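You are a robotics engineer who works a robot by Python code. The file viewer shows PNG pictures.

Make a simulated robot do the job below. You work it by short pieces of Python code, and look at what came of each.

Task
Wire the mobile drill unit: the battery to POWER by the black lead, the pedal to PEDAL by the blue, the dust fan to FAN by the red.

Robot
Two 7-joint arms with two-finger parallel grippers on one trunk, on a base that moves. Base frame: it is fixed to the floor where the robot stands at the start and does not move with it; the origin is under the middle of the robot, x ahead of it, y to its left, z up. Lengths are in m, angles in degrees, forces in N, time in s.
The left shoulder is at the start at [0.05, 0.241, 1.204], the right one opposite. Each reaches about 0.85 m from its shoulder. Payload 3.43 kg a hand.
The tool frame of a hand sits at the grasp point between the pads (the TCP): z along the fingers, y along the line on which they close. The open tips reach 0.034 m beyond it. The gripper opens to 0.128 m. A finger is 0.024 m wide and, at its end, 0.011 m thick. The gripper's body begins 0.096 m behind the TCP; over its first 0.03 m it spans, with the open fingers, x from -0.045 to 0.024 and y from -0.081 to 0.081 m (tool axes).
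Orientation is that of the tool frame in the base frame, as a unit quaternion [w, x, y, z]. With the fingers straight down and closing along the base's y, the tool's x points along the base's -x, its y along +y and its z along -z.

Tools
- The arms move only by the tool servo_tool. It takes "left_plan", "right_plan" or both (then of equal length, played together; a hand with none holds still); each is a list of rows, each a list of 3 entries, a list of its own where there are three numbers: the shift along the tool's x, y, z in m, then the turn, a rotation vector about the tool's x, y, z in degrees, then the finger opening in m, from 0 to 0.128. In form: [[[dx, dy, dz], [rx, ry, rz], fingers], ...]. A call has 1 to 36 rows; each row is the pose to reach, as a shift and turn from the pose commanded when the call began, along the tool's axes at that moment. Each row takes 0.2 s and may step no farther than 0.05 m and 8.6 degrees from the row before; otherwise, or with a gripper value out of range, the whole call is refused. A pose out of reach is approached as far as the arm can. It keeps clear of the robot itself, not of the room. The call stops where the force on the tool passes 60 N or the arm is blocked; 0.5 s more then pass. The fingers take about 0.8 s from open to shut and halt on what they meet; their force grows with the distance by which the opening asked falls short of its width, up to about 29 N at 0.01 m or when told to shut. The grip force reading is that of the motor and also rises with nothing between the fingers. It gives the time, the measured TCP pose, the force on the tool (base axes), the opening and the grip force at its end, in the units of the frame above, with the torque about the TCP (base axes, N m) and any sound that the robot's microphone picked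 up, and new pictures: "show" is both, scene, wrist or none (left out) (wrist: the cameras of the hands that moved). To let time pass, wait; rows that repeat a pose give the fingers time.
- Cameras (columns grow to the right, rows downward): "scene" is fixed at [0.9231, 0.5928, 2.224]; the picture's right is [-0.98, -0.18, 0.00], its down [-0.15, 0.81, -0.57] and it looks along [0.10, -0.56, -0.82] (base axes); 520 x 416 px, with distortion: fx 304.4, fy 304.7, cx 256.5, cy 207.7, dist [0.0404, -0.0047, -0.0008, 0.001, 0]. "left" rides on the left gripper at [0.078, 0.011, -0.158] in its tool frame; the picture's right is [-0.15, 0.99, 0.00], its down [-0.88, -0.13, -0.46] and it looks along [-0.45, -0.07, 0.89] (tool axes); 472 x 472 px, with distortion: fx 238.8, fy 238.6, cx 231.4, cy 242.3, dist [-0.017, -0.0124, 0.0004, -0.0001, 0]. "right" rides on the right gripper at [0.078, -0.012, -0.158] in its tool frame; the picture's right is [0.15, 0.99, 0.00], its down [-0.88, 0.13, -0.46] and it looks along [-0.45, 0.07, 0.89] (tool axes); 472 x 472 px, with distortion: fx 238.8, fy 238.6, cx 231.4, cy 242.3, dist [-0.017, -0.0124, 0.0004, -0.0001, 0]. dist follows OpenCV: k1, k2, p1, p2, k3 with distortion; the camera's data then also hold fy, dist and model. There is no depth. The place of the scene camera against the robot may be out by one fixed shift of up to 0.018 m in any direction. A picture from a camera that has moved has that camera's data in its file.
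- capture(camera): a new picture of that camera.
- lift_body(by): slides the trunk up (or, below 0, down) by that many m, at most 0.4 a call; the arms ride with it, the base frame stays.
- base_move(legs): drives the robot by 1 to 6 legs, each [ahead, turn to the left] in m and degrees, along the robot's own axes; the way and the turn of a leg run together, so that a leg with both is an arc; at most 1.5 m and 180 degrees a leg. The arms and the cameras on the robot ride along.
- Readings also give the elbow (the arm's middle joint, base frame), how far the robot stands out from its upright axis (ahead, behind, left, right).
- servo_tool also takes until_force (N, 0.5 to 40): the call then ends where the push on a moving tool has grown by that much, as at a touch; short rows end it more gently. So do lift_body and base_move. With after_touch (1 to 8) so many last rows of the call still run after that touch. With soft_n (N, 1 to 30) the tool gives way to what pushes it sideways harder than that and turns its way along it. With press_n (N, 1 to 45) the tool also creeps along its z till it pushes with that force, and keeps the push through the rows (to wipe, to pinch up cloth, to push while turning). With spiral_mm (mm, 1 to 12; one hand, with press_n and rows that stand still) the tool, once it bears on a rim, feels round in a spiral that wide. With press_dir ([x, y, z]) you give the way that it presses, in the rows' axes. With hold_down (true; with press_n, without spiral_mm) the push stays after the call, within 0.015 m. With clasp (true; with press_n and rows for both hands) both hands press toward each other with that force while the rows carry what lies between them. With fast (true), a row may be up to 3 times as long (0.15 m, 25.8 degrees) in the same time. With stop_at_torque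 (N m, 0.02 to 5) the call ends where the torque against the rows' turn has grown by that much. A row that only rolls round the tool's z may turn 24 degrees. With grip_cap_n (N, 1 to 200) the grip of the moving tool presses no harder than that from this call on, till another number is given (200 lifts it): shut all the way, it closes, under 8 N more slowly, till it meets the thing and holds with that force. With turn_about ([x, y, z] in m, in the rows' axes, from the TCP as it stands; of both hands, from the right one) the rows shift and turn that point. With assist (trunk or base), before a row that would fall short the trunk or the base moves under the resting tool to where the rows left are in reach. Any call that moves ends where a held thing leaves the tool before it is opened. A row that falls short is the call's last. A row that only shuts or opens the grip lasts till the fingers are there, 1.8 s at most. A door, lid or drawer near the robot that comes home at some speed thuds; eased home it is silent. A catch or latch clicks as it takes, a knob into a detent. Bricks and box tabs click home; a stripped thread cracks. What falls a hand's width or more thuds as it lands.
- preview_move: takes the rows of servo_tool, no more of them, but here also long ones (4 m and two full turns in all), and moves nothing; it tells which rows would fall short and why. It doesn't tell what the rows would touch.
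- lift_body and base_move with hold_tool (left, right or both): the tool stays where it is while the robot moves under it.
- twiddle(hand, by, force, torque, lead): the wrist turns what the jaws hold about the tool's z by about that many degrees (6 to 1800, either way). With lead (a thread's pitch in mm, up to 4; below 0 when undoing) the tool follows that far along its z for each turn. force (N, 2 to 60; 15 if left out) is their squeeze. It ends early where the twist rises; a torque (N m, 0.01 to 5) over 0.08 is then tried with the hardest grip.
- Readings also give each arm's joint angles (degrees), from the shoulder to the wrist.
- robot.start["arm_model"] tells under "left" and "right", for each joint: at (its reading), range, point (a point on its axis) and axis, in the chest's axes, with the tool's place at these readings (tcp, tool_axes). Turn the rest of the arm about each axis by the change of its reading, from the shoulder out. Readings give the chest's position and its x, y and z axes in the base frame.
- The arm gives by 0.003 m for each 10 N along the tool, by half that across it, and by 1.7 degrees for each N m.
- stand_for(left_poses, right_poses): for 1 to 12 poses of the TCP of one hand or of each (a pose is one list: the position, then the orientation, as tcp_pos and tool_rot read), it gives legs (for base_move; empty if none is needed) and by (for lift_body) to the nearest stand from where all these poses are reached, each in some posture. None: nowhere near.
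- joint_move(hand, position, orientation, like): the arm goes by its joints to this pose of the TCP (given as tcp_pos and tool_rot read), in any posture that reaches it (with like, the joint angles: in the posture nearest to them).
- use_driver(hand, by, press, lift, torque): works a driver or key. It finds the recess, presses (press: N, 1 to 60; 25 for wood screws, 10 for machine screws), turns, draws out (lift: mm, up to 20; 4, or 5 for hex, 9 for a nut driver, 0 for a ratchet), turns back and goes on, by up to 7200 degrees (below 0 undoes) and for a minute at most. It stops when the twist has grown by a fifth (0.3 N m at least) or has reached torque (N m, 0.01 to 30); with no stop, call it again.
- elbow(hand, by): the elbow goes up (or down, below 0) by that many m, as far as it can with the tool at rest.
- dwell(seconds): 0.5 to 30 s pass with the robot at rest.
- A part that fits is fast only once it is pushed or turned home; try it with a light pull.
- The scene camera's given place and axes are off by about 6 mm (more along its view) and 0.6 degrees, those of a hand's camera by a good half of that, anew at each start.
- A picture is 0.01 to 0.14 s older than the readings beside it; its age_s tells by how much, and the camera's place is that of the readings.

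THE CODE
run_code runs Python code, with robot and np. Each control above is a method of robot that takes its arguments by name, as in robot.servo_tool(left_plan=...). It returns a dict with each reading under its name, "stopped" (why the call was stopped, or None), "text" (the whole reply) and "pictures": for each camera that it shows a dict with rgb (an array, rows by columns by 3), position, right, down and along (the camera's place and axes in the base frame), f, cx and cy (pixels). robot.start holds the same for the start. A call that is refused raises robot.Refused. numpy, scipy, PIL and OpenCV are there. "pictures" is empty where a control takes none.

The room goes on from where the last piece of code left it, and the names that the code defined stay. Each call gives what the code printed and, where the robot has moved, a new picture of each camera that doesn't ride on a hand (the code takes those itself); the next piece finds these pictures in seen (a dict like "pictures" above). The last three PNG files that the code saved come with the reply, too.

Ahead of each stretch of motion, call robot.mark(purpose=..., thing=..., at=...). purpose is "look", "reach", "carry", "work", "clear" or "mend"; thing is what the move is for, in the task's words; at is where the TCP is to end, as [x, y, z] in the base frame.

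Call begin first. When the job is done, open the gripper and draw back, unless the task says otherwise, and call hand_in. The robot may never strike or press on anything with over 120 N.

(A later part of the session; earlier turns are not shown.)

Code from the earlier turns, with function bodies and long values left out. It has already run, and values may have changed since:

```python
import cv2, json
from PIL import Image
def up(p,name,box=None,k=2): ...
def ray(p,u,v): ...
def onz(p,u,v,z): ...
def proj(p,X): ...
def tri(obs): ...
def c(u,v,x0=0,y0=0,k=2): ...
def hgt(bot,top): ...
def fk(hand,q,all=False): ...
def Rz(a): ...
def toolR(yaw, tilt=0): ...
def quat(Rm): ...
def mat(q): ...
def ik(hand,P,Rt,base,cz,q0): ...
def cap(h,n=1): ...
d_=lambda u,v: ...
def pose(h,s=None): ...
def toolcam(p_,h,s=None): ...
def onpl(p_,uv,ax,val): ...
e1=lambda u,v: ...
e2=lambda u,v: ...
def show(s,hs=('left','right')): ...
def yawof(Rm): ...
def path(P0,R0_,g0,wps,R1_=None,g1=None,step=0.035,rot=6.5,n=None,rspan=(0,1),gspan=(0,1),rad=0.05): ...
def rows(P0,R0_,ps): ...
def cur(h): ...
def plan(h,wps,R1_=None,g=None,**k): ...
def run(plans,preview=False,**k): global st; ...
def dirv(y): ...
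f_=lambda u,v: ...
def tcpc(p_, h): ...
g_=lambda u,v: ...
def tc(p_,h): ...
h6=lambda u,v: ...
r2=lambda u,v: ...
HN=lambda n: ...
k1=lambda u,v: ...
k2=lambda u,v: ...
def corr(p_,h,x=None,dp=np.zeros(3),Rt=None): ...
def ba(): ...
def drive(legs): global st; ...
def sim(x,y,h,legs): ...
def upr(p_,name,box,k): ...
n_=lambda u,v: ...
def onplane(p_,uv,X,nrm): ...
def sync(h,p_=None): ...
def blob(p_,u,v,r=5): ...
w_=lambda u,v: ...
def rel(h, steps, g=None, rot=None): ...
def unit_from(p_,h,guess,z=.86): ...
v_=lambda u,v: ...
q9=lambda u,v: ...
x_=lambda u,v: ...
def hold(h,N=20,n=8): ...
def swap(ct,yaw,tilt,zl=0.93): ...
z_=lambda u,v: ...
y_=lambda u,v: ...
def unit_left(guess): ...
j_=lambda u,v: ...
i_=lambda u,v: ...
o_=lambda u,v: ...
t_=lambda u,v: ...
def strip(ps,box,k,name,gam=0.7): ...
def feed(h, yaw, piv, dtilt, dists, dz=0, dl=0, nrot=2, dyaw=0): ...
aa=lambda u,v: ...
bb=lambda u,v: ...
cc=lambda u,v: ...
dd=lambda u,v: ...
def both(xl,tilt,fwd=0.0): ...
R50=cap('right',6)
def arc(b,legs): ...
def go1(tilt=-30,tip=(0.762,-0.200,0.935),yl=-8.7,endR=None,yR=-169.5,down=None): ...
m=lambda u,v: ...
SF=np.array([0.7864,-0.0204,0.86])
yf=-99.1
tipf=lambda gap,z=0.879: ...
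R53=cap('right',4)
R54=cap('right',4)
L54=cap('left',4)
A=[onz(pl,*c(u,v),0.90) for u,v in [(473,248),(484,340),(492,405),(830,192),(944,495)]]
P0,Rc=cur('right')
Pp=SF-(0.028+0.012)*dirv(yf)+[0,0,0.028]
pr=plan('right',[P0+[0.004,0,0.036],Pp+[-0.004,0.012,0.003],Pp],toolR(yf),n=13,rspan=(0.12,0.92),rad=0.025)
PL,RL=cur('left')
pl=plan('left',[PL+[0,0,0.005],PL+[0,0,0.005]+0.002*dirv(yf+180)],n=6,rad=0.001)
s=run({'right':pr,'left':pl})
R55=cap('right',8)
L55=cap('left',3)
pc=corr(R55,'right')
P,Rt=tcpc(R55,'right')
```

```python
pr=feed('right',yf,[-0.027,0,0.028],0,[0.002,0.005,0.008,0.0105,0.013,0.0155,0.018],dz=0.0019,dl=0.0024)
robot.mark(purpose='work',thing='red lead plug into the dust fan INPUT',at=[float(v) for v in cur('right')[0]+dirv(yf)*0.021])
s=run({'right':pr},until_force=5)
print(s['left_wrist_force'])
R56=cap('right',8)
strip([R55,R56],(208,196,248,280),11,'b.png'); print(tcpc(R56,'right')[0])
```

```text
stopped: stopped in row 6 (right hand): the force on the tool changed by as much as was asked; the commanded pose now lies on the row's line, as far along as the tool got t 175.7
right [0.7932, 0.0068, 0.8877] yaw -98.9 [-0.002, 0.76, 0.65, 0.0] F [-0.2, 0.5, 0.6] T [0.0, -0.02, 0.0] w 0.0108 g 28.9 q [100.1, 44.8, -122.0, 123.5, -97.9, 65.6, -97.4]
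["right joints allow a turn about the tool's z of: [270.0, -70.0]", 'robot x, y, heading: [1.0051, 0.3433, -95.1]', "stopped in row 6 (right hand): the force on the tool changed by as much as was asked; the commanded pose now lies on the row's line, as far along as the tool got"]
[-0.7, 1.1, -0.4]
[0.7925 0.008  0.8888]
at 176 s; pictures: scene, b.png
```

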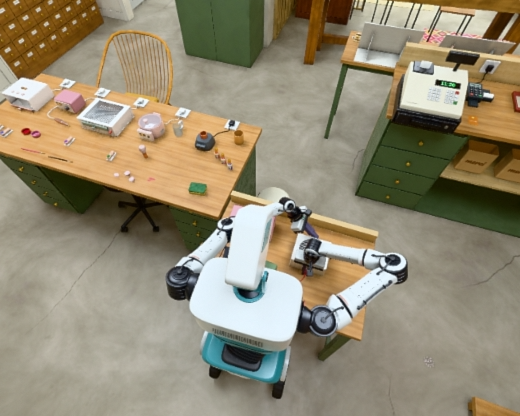

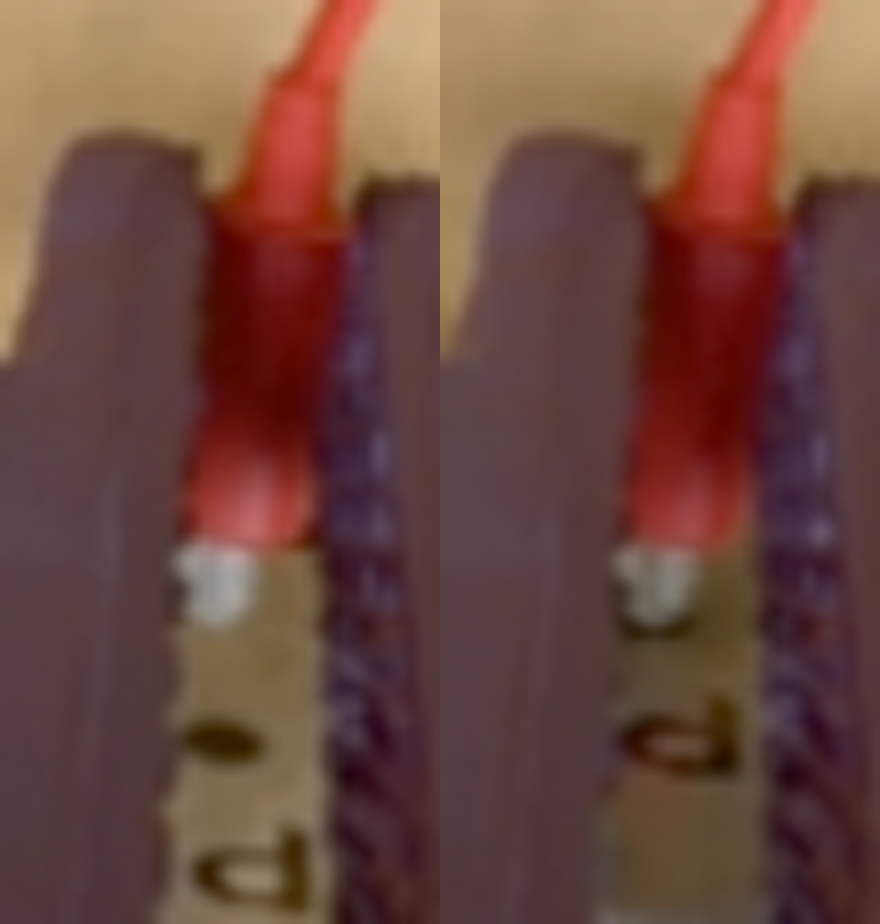

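```python
pr=feed('right',yf,[-0.027,0,0.028],0,[0.0015,0.003,0.0042,0.005,0.005,0.005],dz=0.0005)
s=run({'right':pr})
print(s['left_wrist_force'],s['left_tcp_pos'])
R57=cap('right',8)
strip([R56,R57],(208,196,248,280),11,'b.png'); print(tcpc(R57,'right')[0])
```

```text
stopped: None t 176.9
right [0.7916, 0.0038, 0.8877] yaw -99.1 [-0.004, 0.761, 0.649, 0.002] F [0.3, 2.9, -5.3] T [0.15, -0.05, 0.06] w 0.0108 g 28.9 q [100.0, 44.7, -121.7, 122.4, -96.9, 65.7, -98.5]
["right joints allow a turn about the tool's z of: [270.0, -70.0]", 'robot x, y, heading: [1.0051, 0.3433, -95.1]']
[0.2, -1.0, -0.8] [0.7786, -0.1811, 0.9098]
[0.7912 0.0036 0.8888]
at 177 s; pictures: scene, b.png
```

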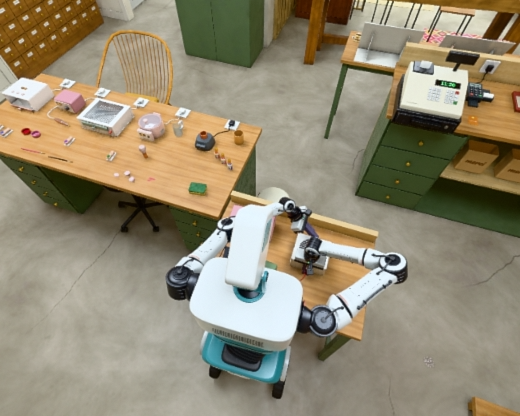

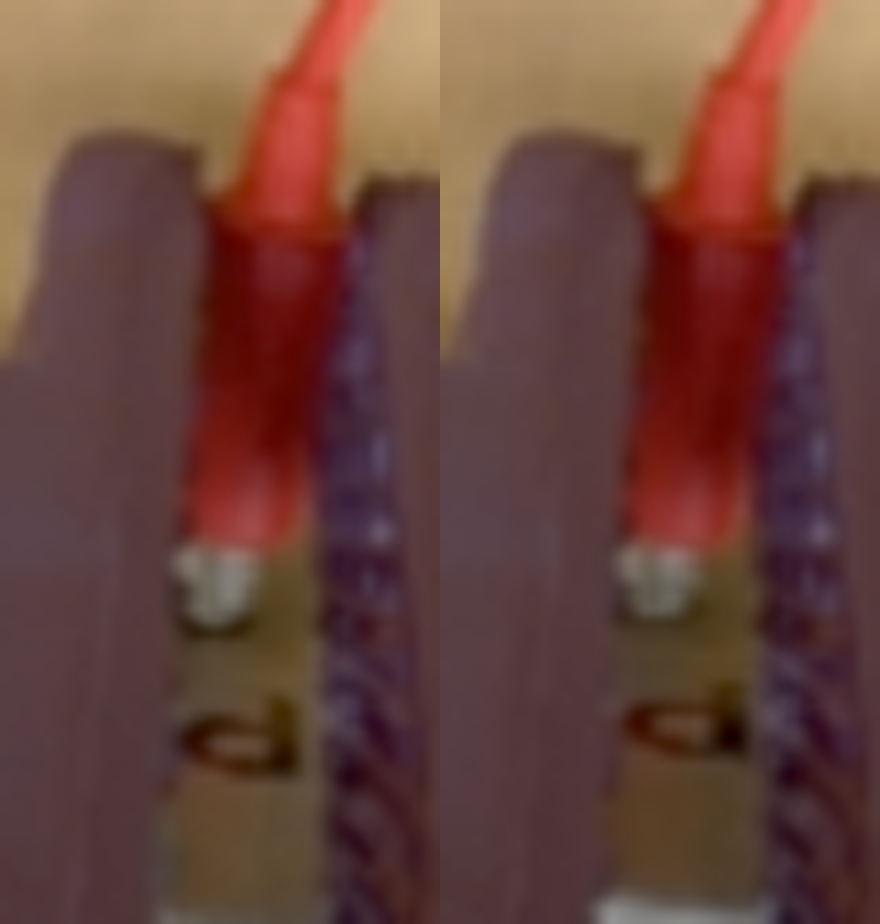

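```python
pr=feed('right',yf,[-0.027,0,0.028],0,[0.0003,0.002,0.0045,0.007,0.0095,0.012,0.014,0.0155],dz=-0.0017,nrot=1)
s=run({'right':pr},until_force=13)
print(s['left_wrist_force'],s['left_tcp_pos'])
R58=cap('right',8)
strip([R57,R58],(208,196,248,280),11,'b.png'); print(tcpc(R58,'right')[0])
```

```text
stopped: None t 178.9
right [0.7919, -0.0075, 0.8878] yaw -98.8 [-0.007, 0.759, 0.651, 0.005] F [1.2, 12.2, 0.8] T [0.3, -0.06, -0.01] w 0.0108 g 29.4 q [99.6, 43.9, -121.0, 119.4, -95.0, 65.8, -101.5]
["right joints allow a turn about the tool's z of: [270.0, -70.0]", 'robot x, y, heading: [1.0051, 0.3433, -95.1]', 'heard: snap']
[-0.6, -7.9, -0.6] [0.7795, -0.1832, 0.9094]
[ 0.7907 -0.0089  0.8889]
at 179 s; pictures: scene, b.png
```

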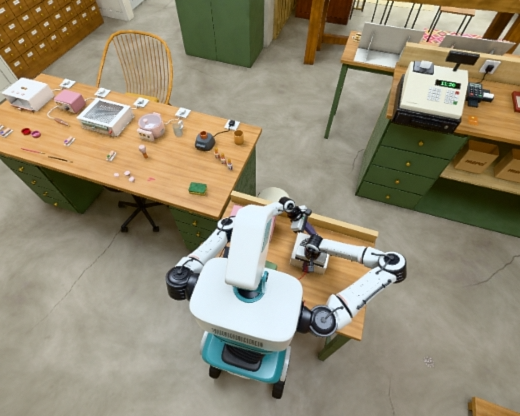

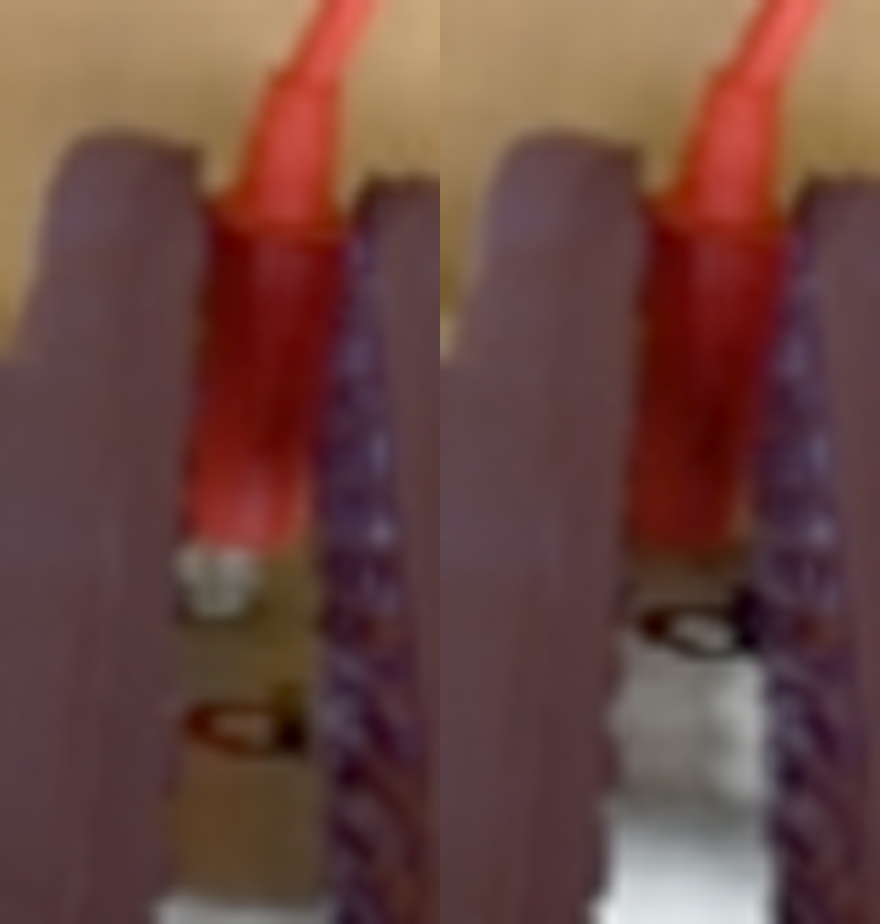

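```python
P0,Rc=cur('right')
robot.mark(purpose='clear',thing='red lead plug in the dust fan',at=[0.85,0.06,1.10])
b=-dirv(yf)*0.0062
s=run({'right':[(P0+b*0.6,Rc,0.0),(P0+b,Rc,0.0),(P0+b,Rc,0.028)]})
print(s['left_wrist_force'])
R59=cap('right',4); sync('right',R59); sync('left')
up(R59,'a.png',(170,180,300,310),6)
def go2():
    P0,_=cur('right'); PL,_=cur('left')
    pr=plan('right',[P0+[0.001,0.007,0.10],[0.85,0.06,1.10]],toolR(-97),g=0.06,step=0.03,rspan=(0.3,1),gspan=(0.4,0.9),rad=0.05)
    pl=plan('left',[PL+[0.012,-0.010,0.10],[1.0,-0.16,1.10],[1.17,-0.02,1.12]],toolR(-45,0),g=0.06,step=0.036,rspan=(0.2,1),gspan=(0.4,0.9),rad=0.06)
    return {'right':pr,'left':pl}
run(go2(),preview=True)
```

```text
stopped: None t 180.0
right [0.7897, -0.0087, 0.8878] yaw -98.8 [0.0, 0.759, 0.651, 0.001] F [0.4, 0.0, -0.8] T [0.03, 0.03, -0.01] w 0.0275 g 0.0 q [99.6, 44.5, -121.2, 120.2, -96.4, 65.4, -100.7]
["right joints allow a turn about the tool's z of: [270.0, -70.0]", 'robot x, y, heading: [1.0051, 0.3433, -95.1]']
[-0.9, -2.9, 0.7]
18 every row is in reach
at 180 s; pictures: scene, a.png
```

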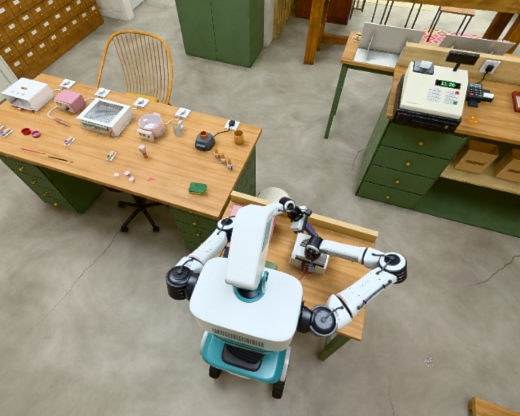

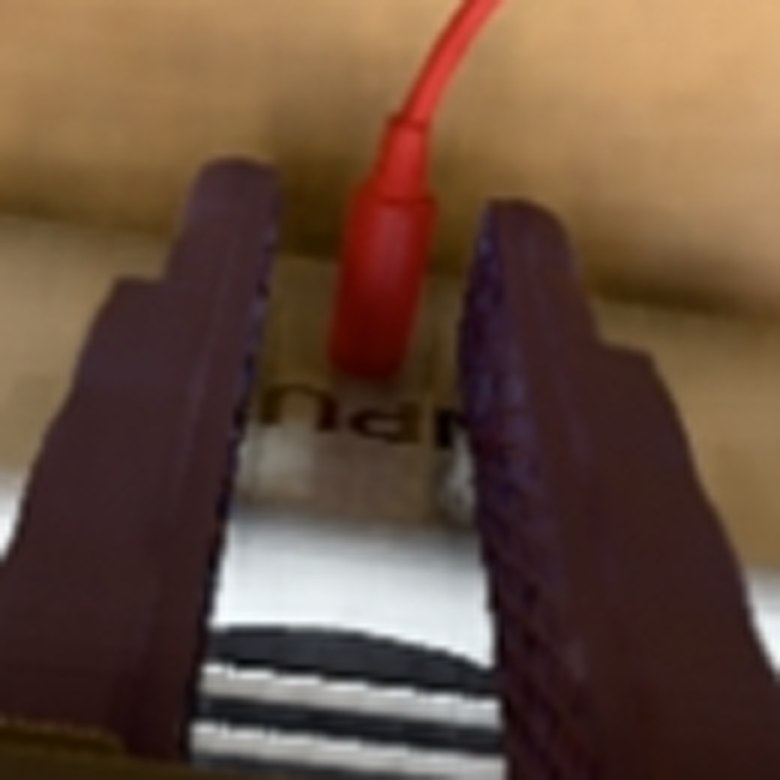

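```python
def go2():
    P0,_=cur('right'); PL,_=cur('left')
    pr=plan('right',[P0+[0.001,0.007,0.10],[0.85,0.06,1.10]],toolR(-97),g=0.06,step=0.03,rspan=(0.3,1),gspan=(0.4,0.9),rad=0.05)
    pl=plan('left',[PL+[0.012,-0.010,0.10],[1.0,-0.16,1.09],[1.17,0.03,1.10]],toolR(-80,0),g=0.06,step=0.036,rspan=(0.2,1),gspan=(0.4,0.9),rad=0.06)
    return {'right':pr,'left':pl}
pl_=go2()
n=max(len(v) for v in pl_.values())
args={h+'_plan':rows(*cur(h),v+[v[-1]]*(n-len(v))) for h,v in pl_.items()}
t=robot.preview_move(**args)['text']; print(t)
if 'every row is in reach' in t:
    s=run(pl_)
    R60=cap('right',5); L60=cap('left',5)
    up(R60,'a.png'); up(L60,'b.png')
```

```text
every row is in reach
stopped: None t 185.0
right [0.8496, 0.0611, 1.0979] yaw -97.1 [0.0, 0.749, 0.662, -0.003] F [0.1, 0.5, -0.8] T [0.01, -0.01, -0.04] w 0.0595 g 0.1 q [125.7, 40.8, -100.4, 130.3, -61.0, 83.8, -92.3]
left [1.1674, 0.0338, 1.1008] yaw -80.2 [0.0, 0.644, 0.765, 0.001] F [-0.2, -0.7, 0.2] T [0.01, -0.01, -0.01] w 0.0598 g 0.1 q [101.2, 51.8, -74.0, 133.0, -67.6, 102.9, -80.8]
["left joints allow a turn about the tool's z of: [90.0, -260.0]", "right joints allow a turn about the tool's z of: [300.0, -90.0]", 'robot x, y, heading: [1.0051, 0.3433, -95.1]']
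at 185 s; pictures: scene, a.png, b.png
```

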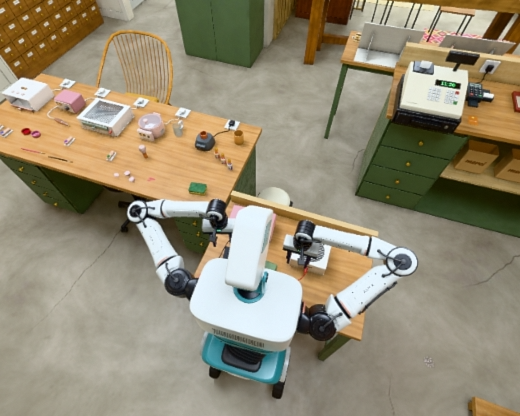

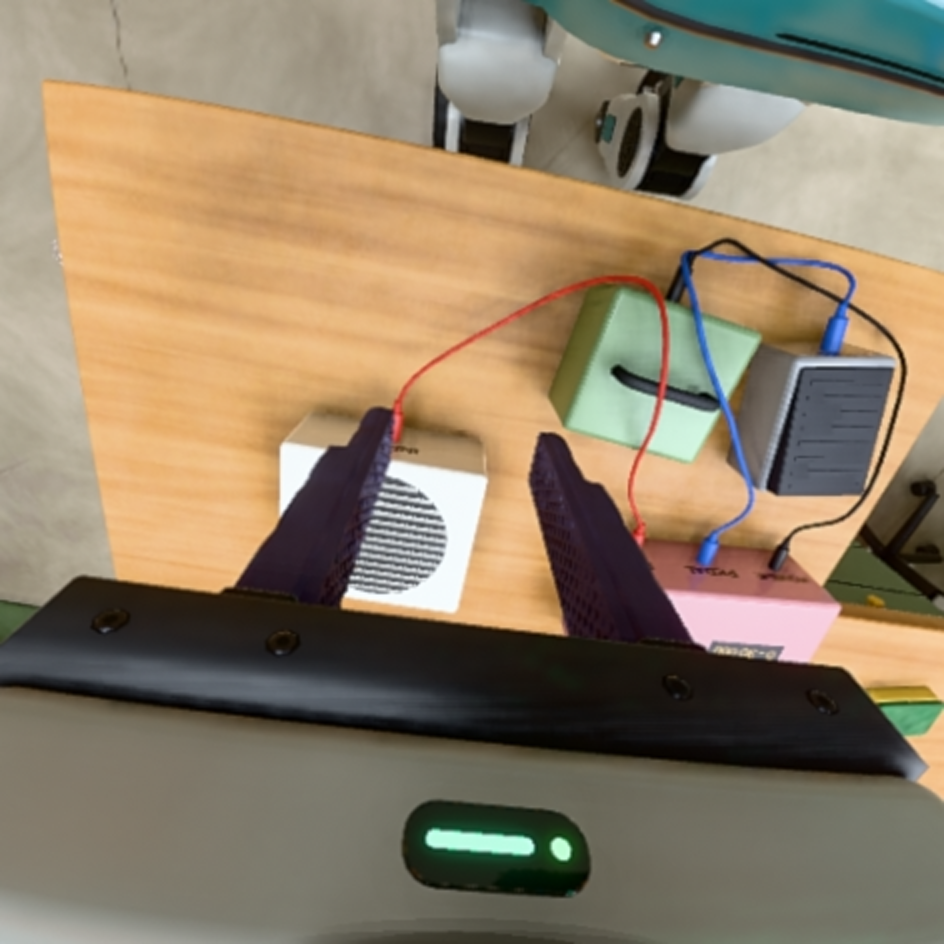

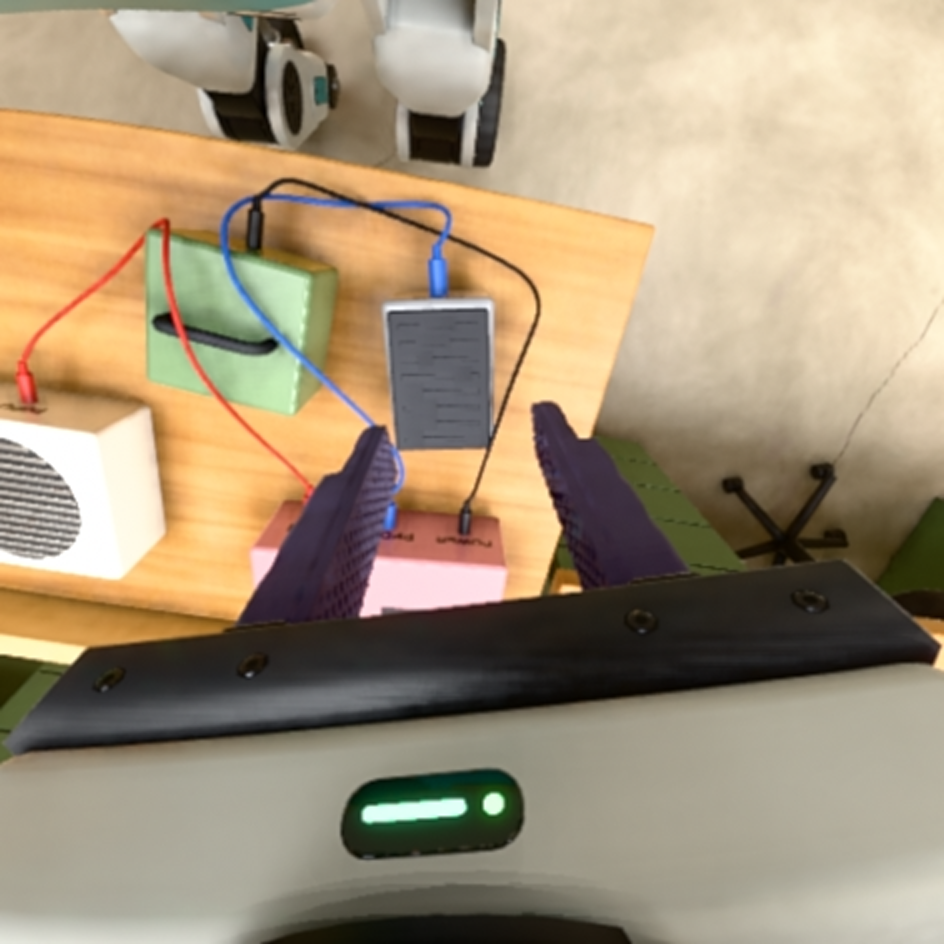

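```python
def crop(p_,u,v,r=16,k=9):
    u=int(u/2);v=int(v/2); x0=max(0,u-r)
    im=p_['rgb'][v-r:v+r,x0:x0+2*r]
    return cv2.resize(((im/255.)**0.8*255).astype(np.uint8),None,fx=k,fy=k,interpolation=cv2.INTER_CUBIC)
top=np.hstack([crop(L60,255,235),crop(L60,438,285),crop(L60,28,390)])
bot=np.hstack([crop(R60,780,560),crop(R60,707,555),crop(R60,640,540)])
Image.fromarray(np.vstack([top,bot])).save('a.png')
pl=corr(L60,'left'); pr_=corr(R60,'right')
now={'battery':[onz(pl,*c(u,v),0.90) for u,v in [(146,231),(307,270),(293,414),(147,378)]],
'pedal':[onz(pl,*c(u,v),0.90) for u,v in [(383,302),(493,298),(490,449),(397,450)]],
'unit':[onz(pl,*c(u,v),0.912) for u,v in [(251,550),(506,566)]],
'fan':[onz(pr_,*c(u,v),0.90) for u,v in [(281,443),(487,475),(456,611)]]}
S=robot.start['pictures']['scene']; k=7; x0,y0=190,200
im=cv2.resize(S['rgb'][y0:y0+100,x0:x0+150],None,fx=k,fy=k,interpolation=cv2.INTER_CUBIC).copy()
try: Sc=corr(S,'scene',Rt=np.eye(3))
except Exception as e: Sc=S; print('raw scene',e)
for n_,A in now.items():
    print(n_,np.round(A,3).tolist())
    for a in A:
        u,v=proj(Sc,a)[0]; cv2.circle(im,(int((u-x0+.5)*k),int((v-y0+.5)*k)),4,(255,0,255),-1)
Image.fromarray(im).save('b.png')
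```

```text
raw scene 'scene'
battery [[0.952, 0.112, 0.9], [1.058, 0.089, 0.9], [1.034, -0.015, 0.9], [0.926, 0.012, 0.9]]
pedal [[1.11, 0.069, 0.9], [1.187, 0.073, 0.9], [1.19, -0.042, 0.9], [1.115, -0.044, 0.9]]
unit [[0.984, -0.137, 0.912], [1.209, -0.149, 0.912]]
fan [[0.706, -0.011, 0.9], [0.872, -0.034, 0.9], [0.85, -0.18, 0.9]]
at 185 s; pictures: a.png, b.png
```

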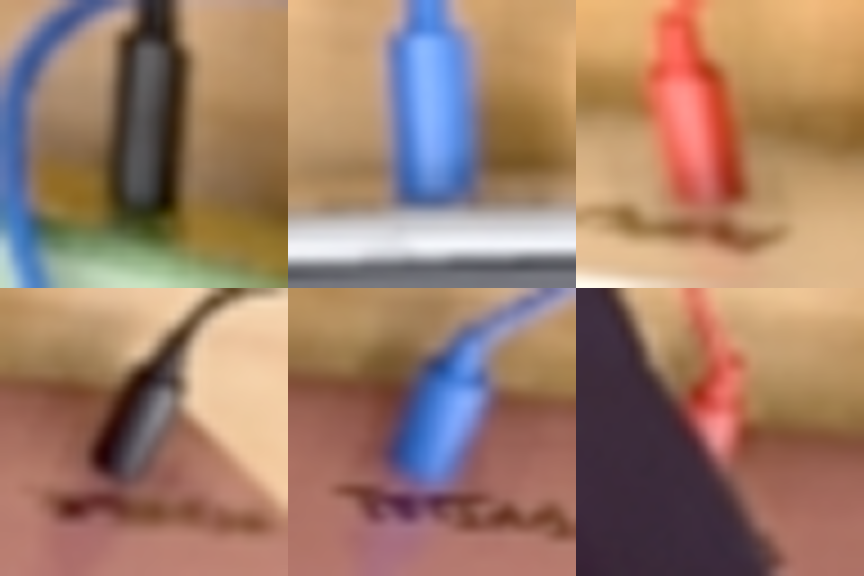

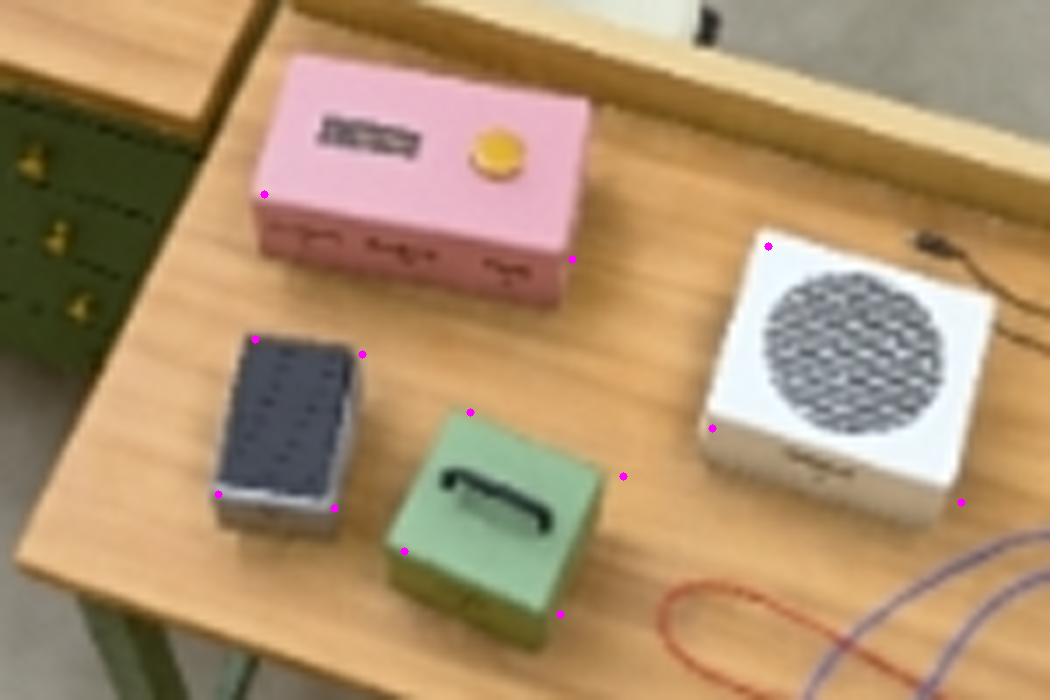

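```python
p50=corr(R50,'right')
print('FAN tail then',onz(p50,*c(285,374),0.86),'socket then',onz(p50,*c(284,460),0.86))
print('FAN tail now ',onz(pr_,*c(640,524),0.86))
print('PEDAL tail then',onz(p50,*c(470,407),0.86),'now',onz(pr_,*c(716,534),0.86))
```

```text
FAN tail then [ 1.0282 -0.1021  0.86  ] socket then [ 1.0249 -0.139   0.86  ]
FAN tail now  [ 1.0246 -0.1005  0.86  ]
PEDAL tail then [ 1.1013 -0.1093  0.86  ] now [ 1.1015 -0.1094  0.86  ]
at 185 s; pictures: none, as the robot has not moved
```

Request:
hand_in()

```text
Handed in.
```

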